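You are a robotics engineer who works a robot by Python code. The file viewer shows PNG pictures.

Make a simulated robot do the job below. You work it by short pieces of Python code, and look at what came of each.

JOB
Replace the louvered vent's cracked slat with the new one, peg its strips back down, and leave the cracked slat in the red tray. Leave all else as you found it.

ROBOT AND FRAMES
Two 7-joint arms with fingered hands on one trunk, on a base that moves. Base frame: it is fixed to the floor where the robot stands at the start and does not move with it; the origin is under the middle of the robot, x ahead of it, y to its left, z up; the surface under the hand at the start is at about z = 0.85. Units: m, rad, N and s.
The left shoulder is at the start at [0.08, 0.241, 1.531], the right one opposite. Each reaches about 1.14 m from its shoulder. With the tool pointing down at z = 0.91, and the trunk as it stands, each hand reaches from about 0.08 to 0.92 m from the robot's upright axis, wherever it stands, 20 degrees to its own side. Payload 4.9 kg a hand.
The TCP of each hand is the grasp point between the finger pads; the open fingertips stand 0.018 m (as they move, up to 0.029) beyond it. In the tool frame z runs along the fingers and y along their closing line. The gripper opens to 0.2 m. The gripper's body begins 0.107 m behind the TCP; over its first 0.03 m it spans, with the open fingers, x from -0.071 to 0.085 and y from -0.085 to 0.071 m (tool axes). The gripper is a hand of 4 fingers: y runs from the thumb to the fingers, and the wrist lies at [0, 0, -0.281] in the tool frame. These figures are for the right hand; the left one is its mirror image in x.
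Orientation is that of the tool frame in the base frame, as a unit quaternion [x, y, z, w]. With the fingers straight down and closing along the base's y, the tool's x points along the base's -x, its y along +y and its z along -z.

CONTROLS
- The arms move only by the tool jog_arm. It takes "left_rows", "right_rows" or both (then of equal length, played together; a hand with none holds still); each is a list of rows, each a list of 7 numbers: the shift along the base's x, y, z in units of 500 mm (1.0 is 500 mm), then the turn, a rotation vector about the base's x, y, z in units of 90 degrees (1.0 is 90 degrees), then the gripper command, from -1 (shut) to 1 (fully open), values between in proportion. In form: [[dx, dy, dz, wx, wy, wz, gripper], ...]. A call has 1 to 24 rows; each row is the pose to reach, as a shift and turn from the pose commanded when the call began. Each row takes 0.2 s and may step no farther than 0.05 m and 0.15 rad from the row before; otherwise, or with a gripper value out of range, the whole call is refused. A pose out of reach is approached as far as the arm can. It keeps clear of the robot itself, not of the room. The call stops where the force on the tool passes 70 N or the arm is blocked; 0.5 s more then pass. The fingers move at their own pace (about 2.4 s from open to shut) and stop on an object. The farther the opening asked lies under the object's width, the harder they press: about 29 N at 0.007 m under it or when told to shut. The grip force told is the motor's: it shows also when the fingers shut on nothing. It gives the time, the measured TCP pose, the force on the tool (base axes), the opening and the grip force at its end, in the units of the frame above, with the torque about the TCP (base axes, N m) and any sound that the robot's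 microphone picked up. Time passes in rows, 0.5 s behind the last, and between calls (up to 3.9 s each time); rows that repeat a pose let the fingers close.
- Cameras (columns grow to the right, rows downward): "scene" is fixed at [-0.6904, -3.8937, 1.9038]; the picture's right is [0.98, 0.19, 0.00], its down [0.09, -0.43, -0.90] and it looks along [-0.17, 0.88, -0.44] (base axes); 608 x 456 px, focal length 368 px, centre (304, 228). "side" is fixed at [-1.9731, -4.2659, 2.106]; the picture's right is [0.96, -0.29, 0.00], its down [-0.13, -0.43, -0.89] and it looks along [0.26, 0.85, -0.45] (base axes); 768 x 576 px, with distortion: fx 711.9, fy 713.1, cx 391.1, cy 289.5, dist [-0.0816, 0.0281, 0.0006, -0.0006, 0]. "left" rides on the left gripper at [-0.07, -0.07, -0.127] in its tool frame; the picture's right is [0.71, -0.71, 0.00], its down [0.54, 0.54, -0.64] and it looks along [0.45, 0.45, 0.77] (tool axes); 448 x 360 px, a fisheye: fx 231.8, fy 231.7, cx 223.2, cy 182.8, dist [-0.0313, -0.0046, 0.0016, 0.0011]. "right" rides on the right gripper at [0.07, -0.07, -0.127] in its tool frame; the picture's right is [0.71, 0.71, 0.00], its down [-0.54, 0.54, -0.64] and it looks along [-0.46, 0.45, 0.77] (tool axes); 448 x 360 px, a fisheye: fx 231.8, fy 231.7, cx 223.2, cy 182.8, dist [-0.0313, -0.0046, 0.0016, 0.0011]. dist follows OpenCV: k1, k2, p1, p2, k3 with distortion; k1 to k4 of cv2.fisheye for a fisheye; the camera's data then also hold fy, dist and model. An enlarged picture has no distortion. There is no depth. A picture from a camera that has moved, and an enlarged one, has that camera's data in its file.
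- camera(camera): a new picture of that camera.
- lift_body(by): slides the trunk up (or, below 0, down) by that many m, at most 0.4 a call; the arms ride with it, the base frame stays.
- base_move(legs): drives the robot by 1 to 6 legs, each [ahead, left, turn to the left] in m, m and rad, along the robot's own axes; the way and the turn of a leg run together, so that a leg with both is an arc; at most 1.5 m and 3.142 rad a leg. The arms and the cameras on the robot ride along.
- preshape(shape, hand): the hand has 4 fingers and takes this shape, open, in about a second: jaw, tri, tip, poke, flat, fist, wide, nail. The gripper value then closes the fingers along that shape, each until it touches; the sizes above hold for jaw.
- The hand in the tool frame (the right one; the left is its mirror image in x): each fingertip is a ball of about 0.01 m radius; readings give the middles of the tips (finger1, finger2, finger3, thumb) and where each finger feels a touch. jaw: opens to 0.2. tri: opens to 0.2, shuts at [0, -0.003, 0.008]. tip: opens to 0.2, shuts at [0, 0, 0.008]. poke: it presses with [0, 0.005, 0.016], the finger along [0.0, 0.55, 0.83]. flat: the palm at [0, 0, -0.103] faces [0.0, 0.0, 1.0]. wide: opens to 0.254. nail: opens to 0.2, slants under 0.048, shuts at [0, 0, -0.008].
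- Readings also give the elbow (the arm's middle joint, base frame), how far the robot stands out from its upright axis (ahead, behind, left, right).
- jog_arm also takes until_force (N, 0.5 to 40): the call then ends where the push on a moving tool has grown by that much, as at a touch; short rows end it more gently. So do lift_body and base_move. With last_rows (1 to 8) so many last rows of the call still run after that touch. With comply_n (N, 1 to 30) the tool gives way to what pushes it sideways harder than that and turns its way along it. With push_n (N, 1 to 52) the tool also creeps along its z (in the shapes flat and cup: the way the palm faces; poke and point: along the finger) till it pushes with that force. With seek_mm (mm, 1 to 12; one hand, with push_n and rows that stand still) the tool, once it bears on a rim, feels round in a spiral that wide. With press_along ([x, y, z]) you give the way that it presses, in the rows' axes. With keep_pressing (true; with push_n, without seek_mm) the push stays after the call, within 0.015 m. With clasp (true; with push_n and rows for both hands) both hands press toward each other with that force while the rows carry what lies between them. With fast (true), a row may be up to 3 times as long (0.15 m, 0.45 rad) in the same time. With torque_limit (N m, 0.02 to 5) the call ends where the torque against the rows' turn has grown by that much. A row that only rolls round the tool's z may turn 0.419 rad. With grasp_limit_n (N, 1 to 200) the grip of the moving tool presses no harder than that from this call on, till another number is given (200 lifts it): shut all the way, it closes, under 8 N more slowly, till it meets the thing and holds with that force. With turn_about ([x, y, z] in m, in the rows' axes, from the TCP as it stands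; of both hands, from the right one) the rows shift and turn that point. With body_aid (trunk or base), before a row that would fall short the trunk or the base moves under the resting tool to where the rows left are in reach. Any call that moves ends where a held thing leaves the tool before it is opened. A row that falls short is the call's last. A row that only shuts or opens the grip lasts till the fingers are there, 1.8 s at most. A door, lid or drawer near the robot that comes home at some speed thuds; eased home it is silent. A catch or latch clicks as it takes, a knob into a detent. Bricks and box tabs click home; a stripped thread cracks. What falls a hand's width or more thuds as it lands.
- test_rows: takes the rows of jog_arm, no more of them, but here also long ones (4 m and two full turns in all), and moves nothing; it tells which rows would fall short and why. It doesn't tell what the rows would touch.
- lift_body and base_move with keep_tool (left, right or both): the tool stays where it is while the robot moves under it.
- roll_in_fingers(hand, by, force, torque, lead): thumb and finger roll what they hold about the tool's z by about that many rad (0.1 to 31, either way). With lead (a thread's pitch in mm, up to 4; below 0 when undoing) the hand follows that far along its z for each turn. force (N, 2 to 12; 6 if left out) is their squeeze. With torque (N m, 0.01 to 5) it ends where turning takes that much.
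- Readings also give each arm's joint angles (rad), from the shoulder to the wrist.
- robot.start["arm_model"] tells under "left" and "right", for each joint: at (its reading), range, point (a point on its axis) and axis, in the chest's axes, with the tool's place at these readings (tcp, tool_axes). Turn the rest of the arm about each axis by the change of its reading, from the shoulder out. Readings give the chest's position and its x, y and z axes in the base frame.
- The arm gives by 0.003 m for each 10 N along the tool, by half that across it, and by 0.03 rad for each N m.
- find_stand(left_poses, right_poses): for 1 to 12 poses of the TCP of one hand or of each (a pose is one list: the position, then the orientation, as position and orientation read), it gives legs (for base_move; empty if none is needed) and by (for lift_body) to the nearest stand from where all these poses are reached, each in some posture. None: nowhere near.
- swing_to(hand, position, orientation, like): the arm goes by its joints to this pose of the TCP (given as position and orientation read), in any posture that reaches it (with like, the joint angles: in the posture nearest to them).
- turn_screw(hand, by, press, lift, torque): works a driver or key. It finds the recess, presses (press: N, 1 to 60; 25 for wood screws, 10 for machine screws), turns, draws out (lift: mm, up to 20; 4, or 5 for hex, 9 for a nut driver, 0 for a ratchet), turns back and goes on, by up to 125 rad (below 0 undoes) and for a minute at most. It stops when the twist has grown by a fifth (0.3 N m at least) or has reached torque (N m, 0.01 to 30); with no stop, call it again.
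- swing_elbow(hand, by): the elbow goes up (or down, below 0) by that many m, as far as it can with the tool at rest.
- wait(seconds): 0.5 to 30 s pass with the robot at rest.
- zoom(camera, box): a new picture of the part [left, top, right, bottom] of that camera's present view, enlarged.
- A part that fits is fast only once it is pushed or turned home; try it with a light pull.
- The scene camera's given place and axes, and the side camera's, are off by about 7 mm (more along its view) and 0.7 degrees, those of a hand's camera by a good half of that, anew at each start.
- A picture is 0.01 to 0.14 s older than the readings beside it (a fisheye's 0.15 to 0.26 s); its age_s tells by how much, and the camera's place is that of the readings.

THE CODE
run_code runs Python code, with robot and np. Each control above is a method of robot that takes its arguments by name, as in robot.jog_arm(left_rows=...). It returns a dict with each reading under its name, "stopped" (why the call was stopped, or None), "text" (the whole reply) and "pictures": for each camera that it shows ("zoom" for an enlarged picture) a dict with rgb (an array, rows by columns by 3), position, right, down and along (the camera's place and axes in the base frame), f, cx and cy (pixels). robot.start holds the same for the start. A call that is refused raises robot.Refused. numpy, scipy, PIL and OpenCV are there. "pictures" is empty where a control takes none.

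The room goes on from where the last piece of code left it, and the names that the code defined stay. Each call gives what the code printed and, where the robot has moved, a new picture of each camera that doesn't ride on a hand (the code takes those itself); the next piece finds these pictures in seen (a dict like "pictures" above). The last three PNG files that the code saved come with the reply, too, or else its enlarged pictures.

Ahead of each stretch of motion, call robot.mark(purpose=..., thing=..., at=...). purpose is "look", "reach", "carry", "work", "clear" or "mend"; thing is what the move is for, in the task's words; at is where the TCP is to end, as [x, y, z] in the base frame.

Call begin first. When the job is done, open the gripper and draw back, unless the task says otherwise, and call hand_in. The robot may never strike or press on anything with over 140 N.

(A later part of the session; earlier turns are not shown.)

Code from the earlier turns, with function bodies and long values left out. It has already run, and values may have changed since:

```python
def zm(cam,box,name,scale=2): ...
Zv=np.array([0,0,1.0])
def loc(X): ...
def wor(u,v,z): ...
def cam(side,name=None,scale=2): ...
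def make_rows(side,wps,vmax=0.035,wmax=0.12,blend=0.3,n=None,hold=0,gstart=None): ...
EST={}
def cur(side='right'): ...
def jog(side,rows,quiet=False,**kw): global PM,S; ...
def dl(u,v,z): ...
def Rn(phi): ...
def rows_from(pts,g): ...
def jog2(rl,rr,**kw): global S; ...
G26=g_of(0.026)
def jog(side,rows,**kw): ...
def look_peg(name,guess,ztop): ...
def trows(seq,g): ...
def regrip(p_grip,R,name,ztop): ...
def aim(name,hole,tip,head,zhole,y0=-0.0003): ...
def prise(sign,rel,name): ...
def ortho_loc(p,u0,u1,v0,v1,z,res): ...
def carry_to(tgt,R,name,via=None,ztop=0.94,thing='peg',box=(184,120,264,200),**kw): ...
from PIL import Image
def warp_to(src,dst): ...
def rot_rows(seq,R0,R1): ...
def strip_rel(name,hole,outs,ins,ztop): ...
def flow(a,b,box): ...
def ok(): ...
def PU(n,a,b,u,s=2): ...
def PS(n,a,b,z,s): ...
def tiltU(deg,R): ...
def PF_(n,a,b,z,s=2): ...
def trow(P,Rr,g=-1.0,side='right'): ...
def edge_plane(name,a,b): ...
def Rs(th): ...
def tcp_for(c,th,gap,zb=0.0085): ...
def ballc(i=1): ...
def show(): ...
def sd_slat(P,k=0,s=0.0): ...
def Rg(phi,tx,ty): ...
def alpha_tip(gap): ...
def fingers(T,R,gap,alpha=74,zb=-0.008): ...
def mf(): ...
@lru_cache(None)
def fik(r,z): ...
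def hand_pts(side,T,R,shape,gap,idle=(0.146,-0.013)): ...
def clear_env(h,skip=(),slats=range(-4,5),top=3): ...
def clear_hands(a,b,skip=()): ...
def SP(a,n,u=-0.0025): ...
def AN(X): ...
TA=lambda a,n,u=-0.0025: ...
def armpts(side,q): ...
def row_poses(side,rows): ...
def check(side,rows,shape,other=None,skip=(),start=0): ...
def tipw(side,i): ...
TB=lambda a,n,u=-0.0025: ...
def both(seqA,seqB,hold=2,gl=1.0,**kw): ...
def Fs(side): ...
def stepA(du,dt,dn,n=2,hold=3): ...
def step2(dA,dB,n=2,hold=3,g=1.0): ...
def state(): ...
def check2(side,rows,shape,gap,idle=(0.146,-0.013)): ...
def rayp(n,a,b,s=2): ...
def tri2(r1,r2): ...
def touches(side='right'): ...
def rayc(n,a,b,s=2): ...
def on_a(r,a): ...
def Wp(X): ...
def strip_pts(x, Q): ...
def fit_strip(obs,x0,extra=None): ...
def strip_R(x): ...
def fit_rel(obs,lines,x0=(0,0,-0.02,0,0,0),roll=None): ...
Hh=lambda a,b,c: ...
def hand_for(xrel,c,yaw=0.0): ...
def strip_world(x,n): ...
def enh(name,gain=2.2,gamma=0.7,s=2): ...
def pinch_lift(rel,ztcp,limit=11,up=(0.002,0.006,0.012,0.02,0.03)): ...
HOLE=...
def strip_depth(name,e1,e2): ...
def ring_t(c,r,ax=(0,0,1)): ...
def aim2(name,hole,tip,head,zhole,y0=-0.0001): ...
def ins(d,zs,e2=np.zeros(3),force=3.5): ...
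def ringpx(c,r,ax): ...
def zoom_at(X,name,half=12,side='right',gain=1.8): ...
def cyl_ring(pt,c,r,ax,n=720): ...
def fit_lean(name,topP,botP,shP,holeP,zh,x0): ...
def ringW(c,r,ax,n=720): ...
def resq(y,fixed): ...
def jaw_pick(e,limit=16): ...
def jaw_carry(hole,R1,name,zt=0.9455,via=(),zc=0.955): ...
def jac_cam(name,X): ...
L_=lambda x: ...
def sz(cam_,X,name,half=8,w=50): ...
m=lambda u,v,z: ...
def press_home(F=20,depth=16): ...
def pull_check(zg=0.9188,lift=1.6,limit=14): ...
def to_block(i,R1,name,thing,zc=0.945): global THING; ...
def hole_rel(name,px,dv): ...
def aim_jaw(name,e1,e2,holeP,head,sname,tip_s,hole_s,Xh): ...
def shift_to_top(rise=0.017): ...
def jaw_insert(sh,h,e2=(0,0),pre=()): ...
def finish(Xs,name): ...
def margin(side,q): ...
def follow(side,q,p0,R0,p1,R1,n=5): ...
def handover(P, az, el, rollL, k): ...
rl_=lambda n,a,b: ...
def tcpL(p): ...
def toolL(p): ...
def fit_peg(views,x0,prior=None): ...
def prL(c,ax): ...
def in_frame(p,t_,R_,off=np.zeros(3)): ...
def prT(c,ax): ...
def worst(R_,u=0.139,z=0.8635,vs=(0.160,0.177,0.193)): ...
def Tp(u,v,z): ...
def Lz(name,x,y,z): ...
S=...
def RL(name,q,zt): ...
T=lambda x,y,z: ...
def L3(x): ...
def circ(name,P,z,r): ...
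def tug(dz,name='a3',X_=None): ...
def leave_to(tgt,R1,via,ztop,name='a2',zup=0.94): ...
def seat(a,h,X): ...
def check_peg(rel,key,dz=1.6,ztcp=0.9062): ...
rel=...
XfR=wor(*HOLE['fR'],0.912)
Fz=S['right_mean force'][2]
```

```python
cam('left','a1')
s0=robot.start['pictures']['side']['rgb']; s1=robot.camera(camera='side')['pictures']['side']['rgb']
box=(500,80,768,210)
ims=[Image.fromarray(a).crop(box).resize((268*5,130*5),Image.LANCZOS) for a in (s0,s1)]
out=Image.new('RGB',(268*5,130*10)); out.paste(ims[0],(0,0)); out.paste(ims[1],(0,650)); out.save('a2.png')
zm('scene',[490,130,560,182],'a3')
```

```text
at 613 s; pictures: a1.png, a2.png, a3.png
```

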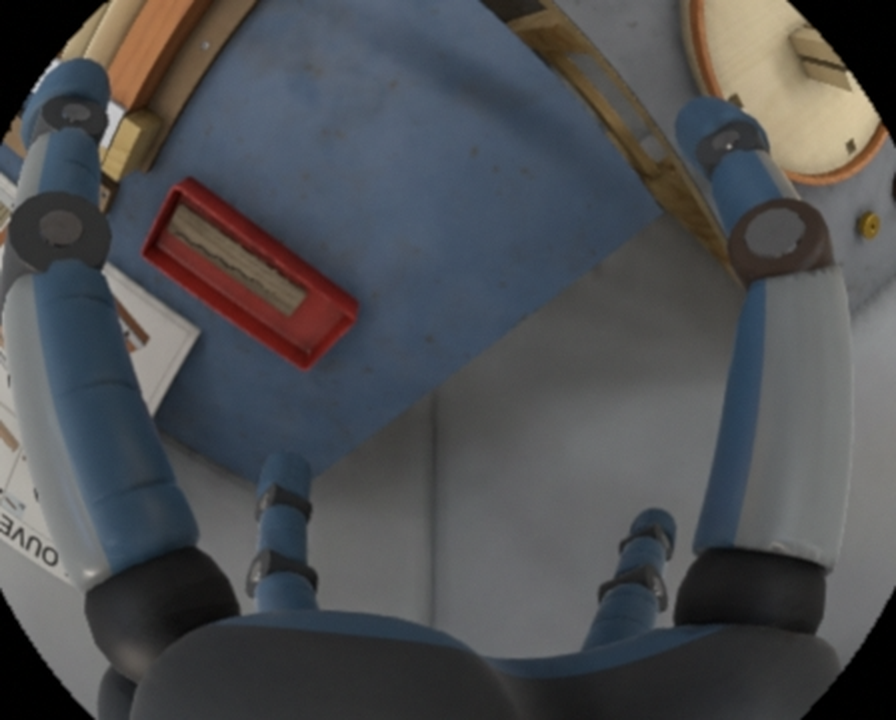

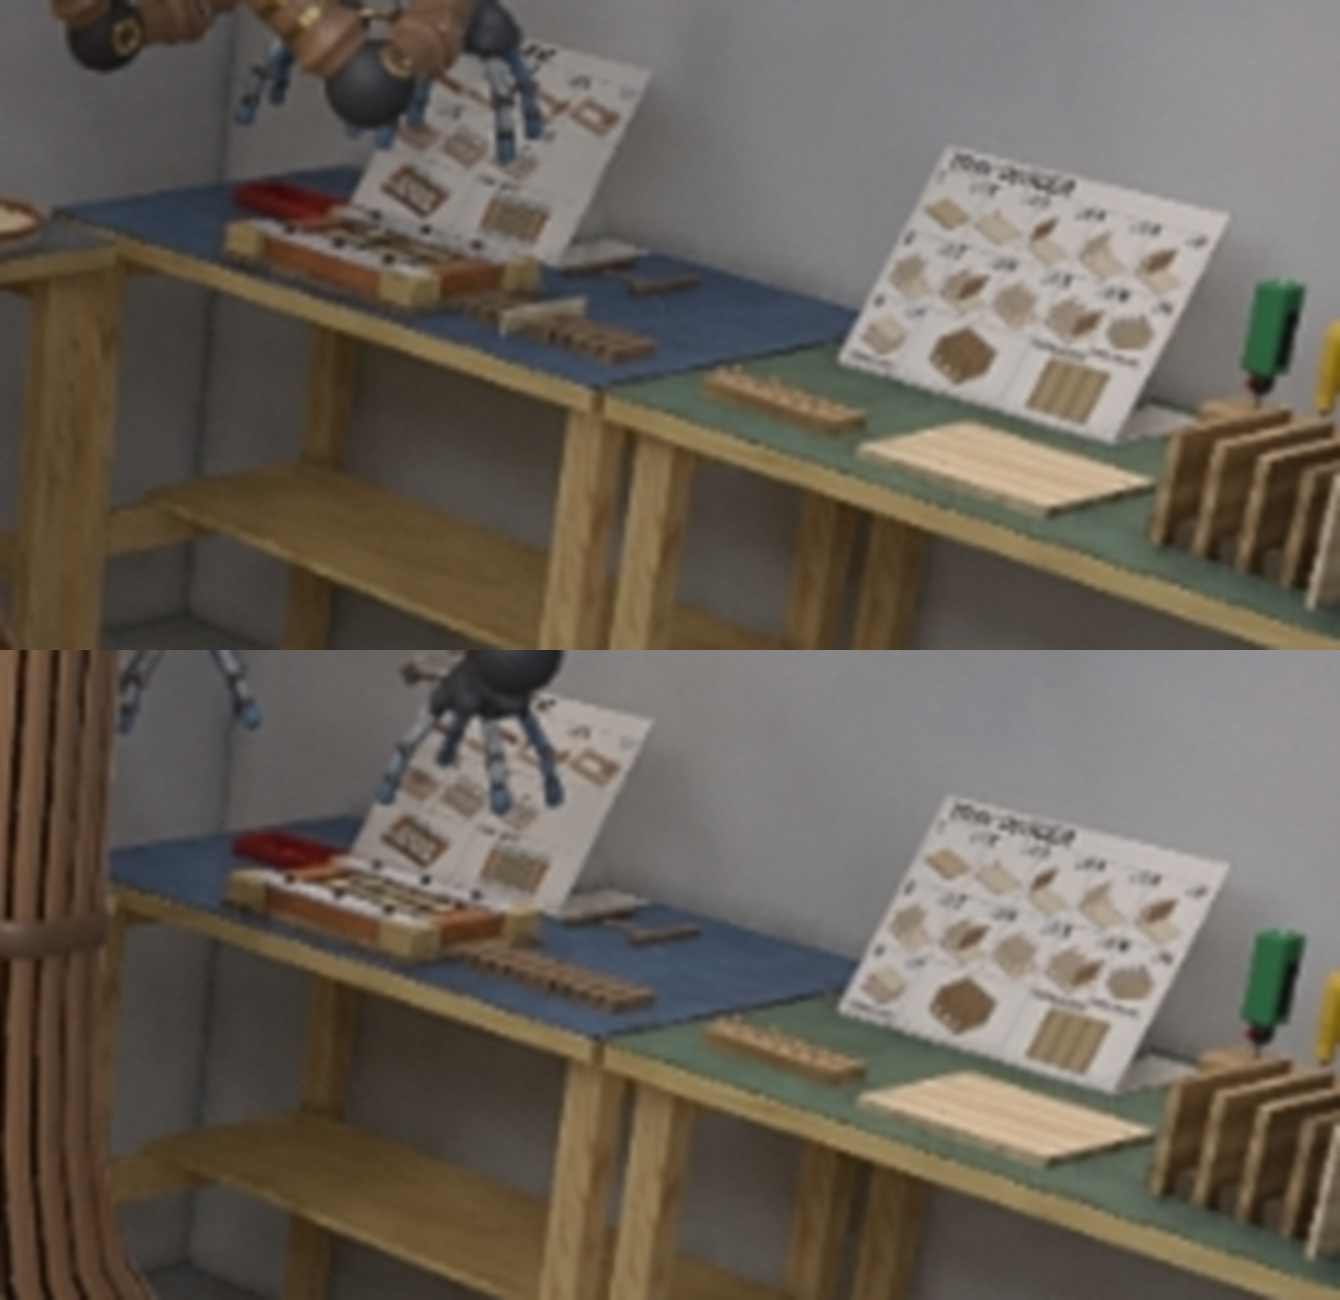

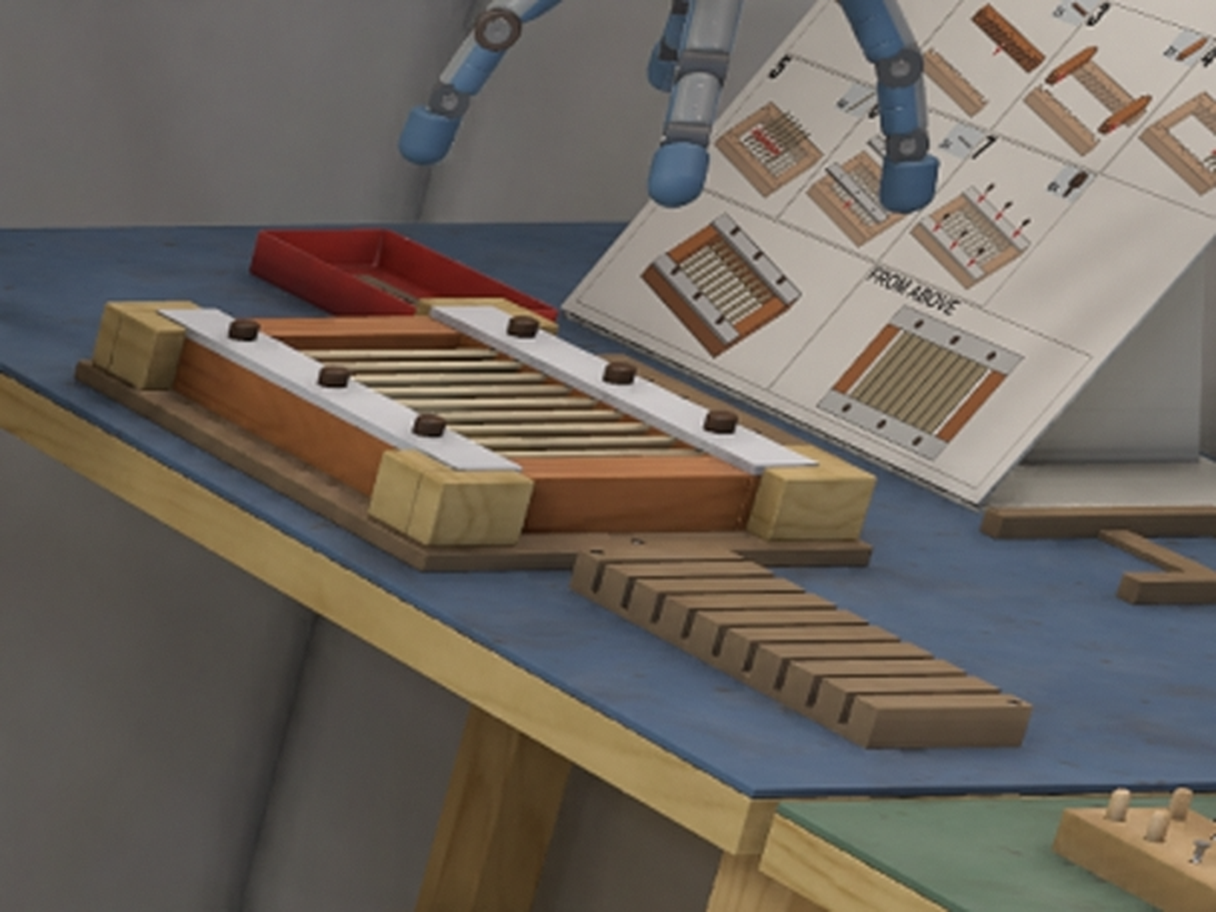

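Request:
hand_in()

```text
Handed in.
```

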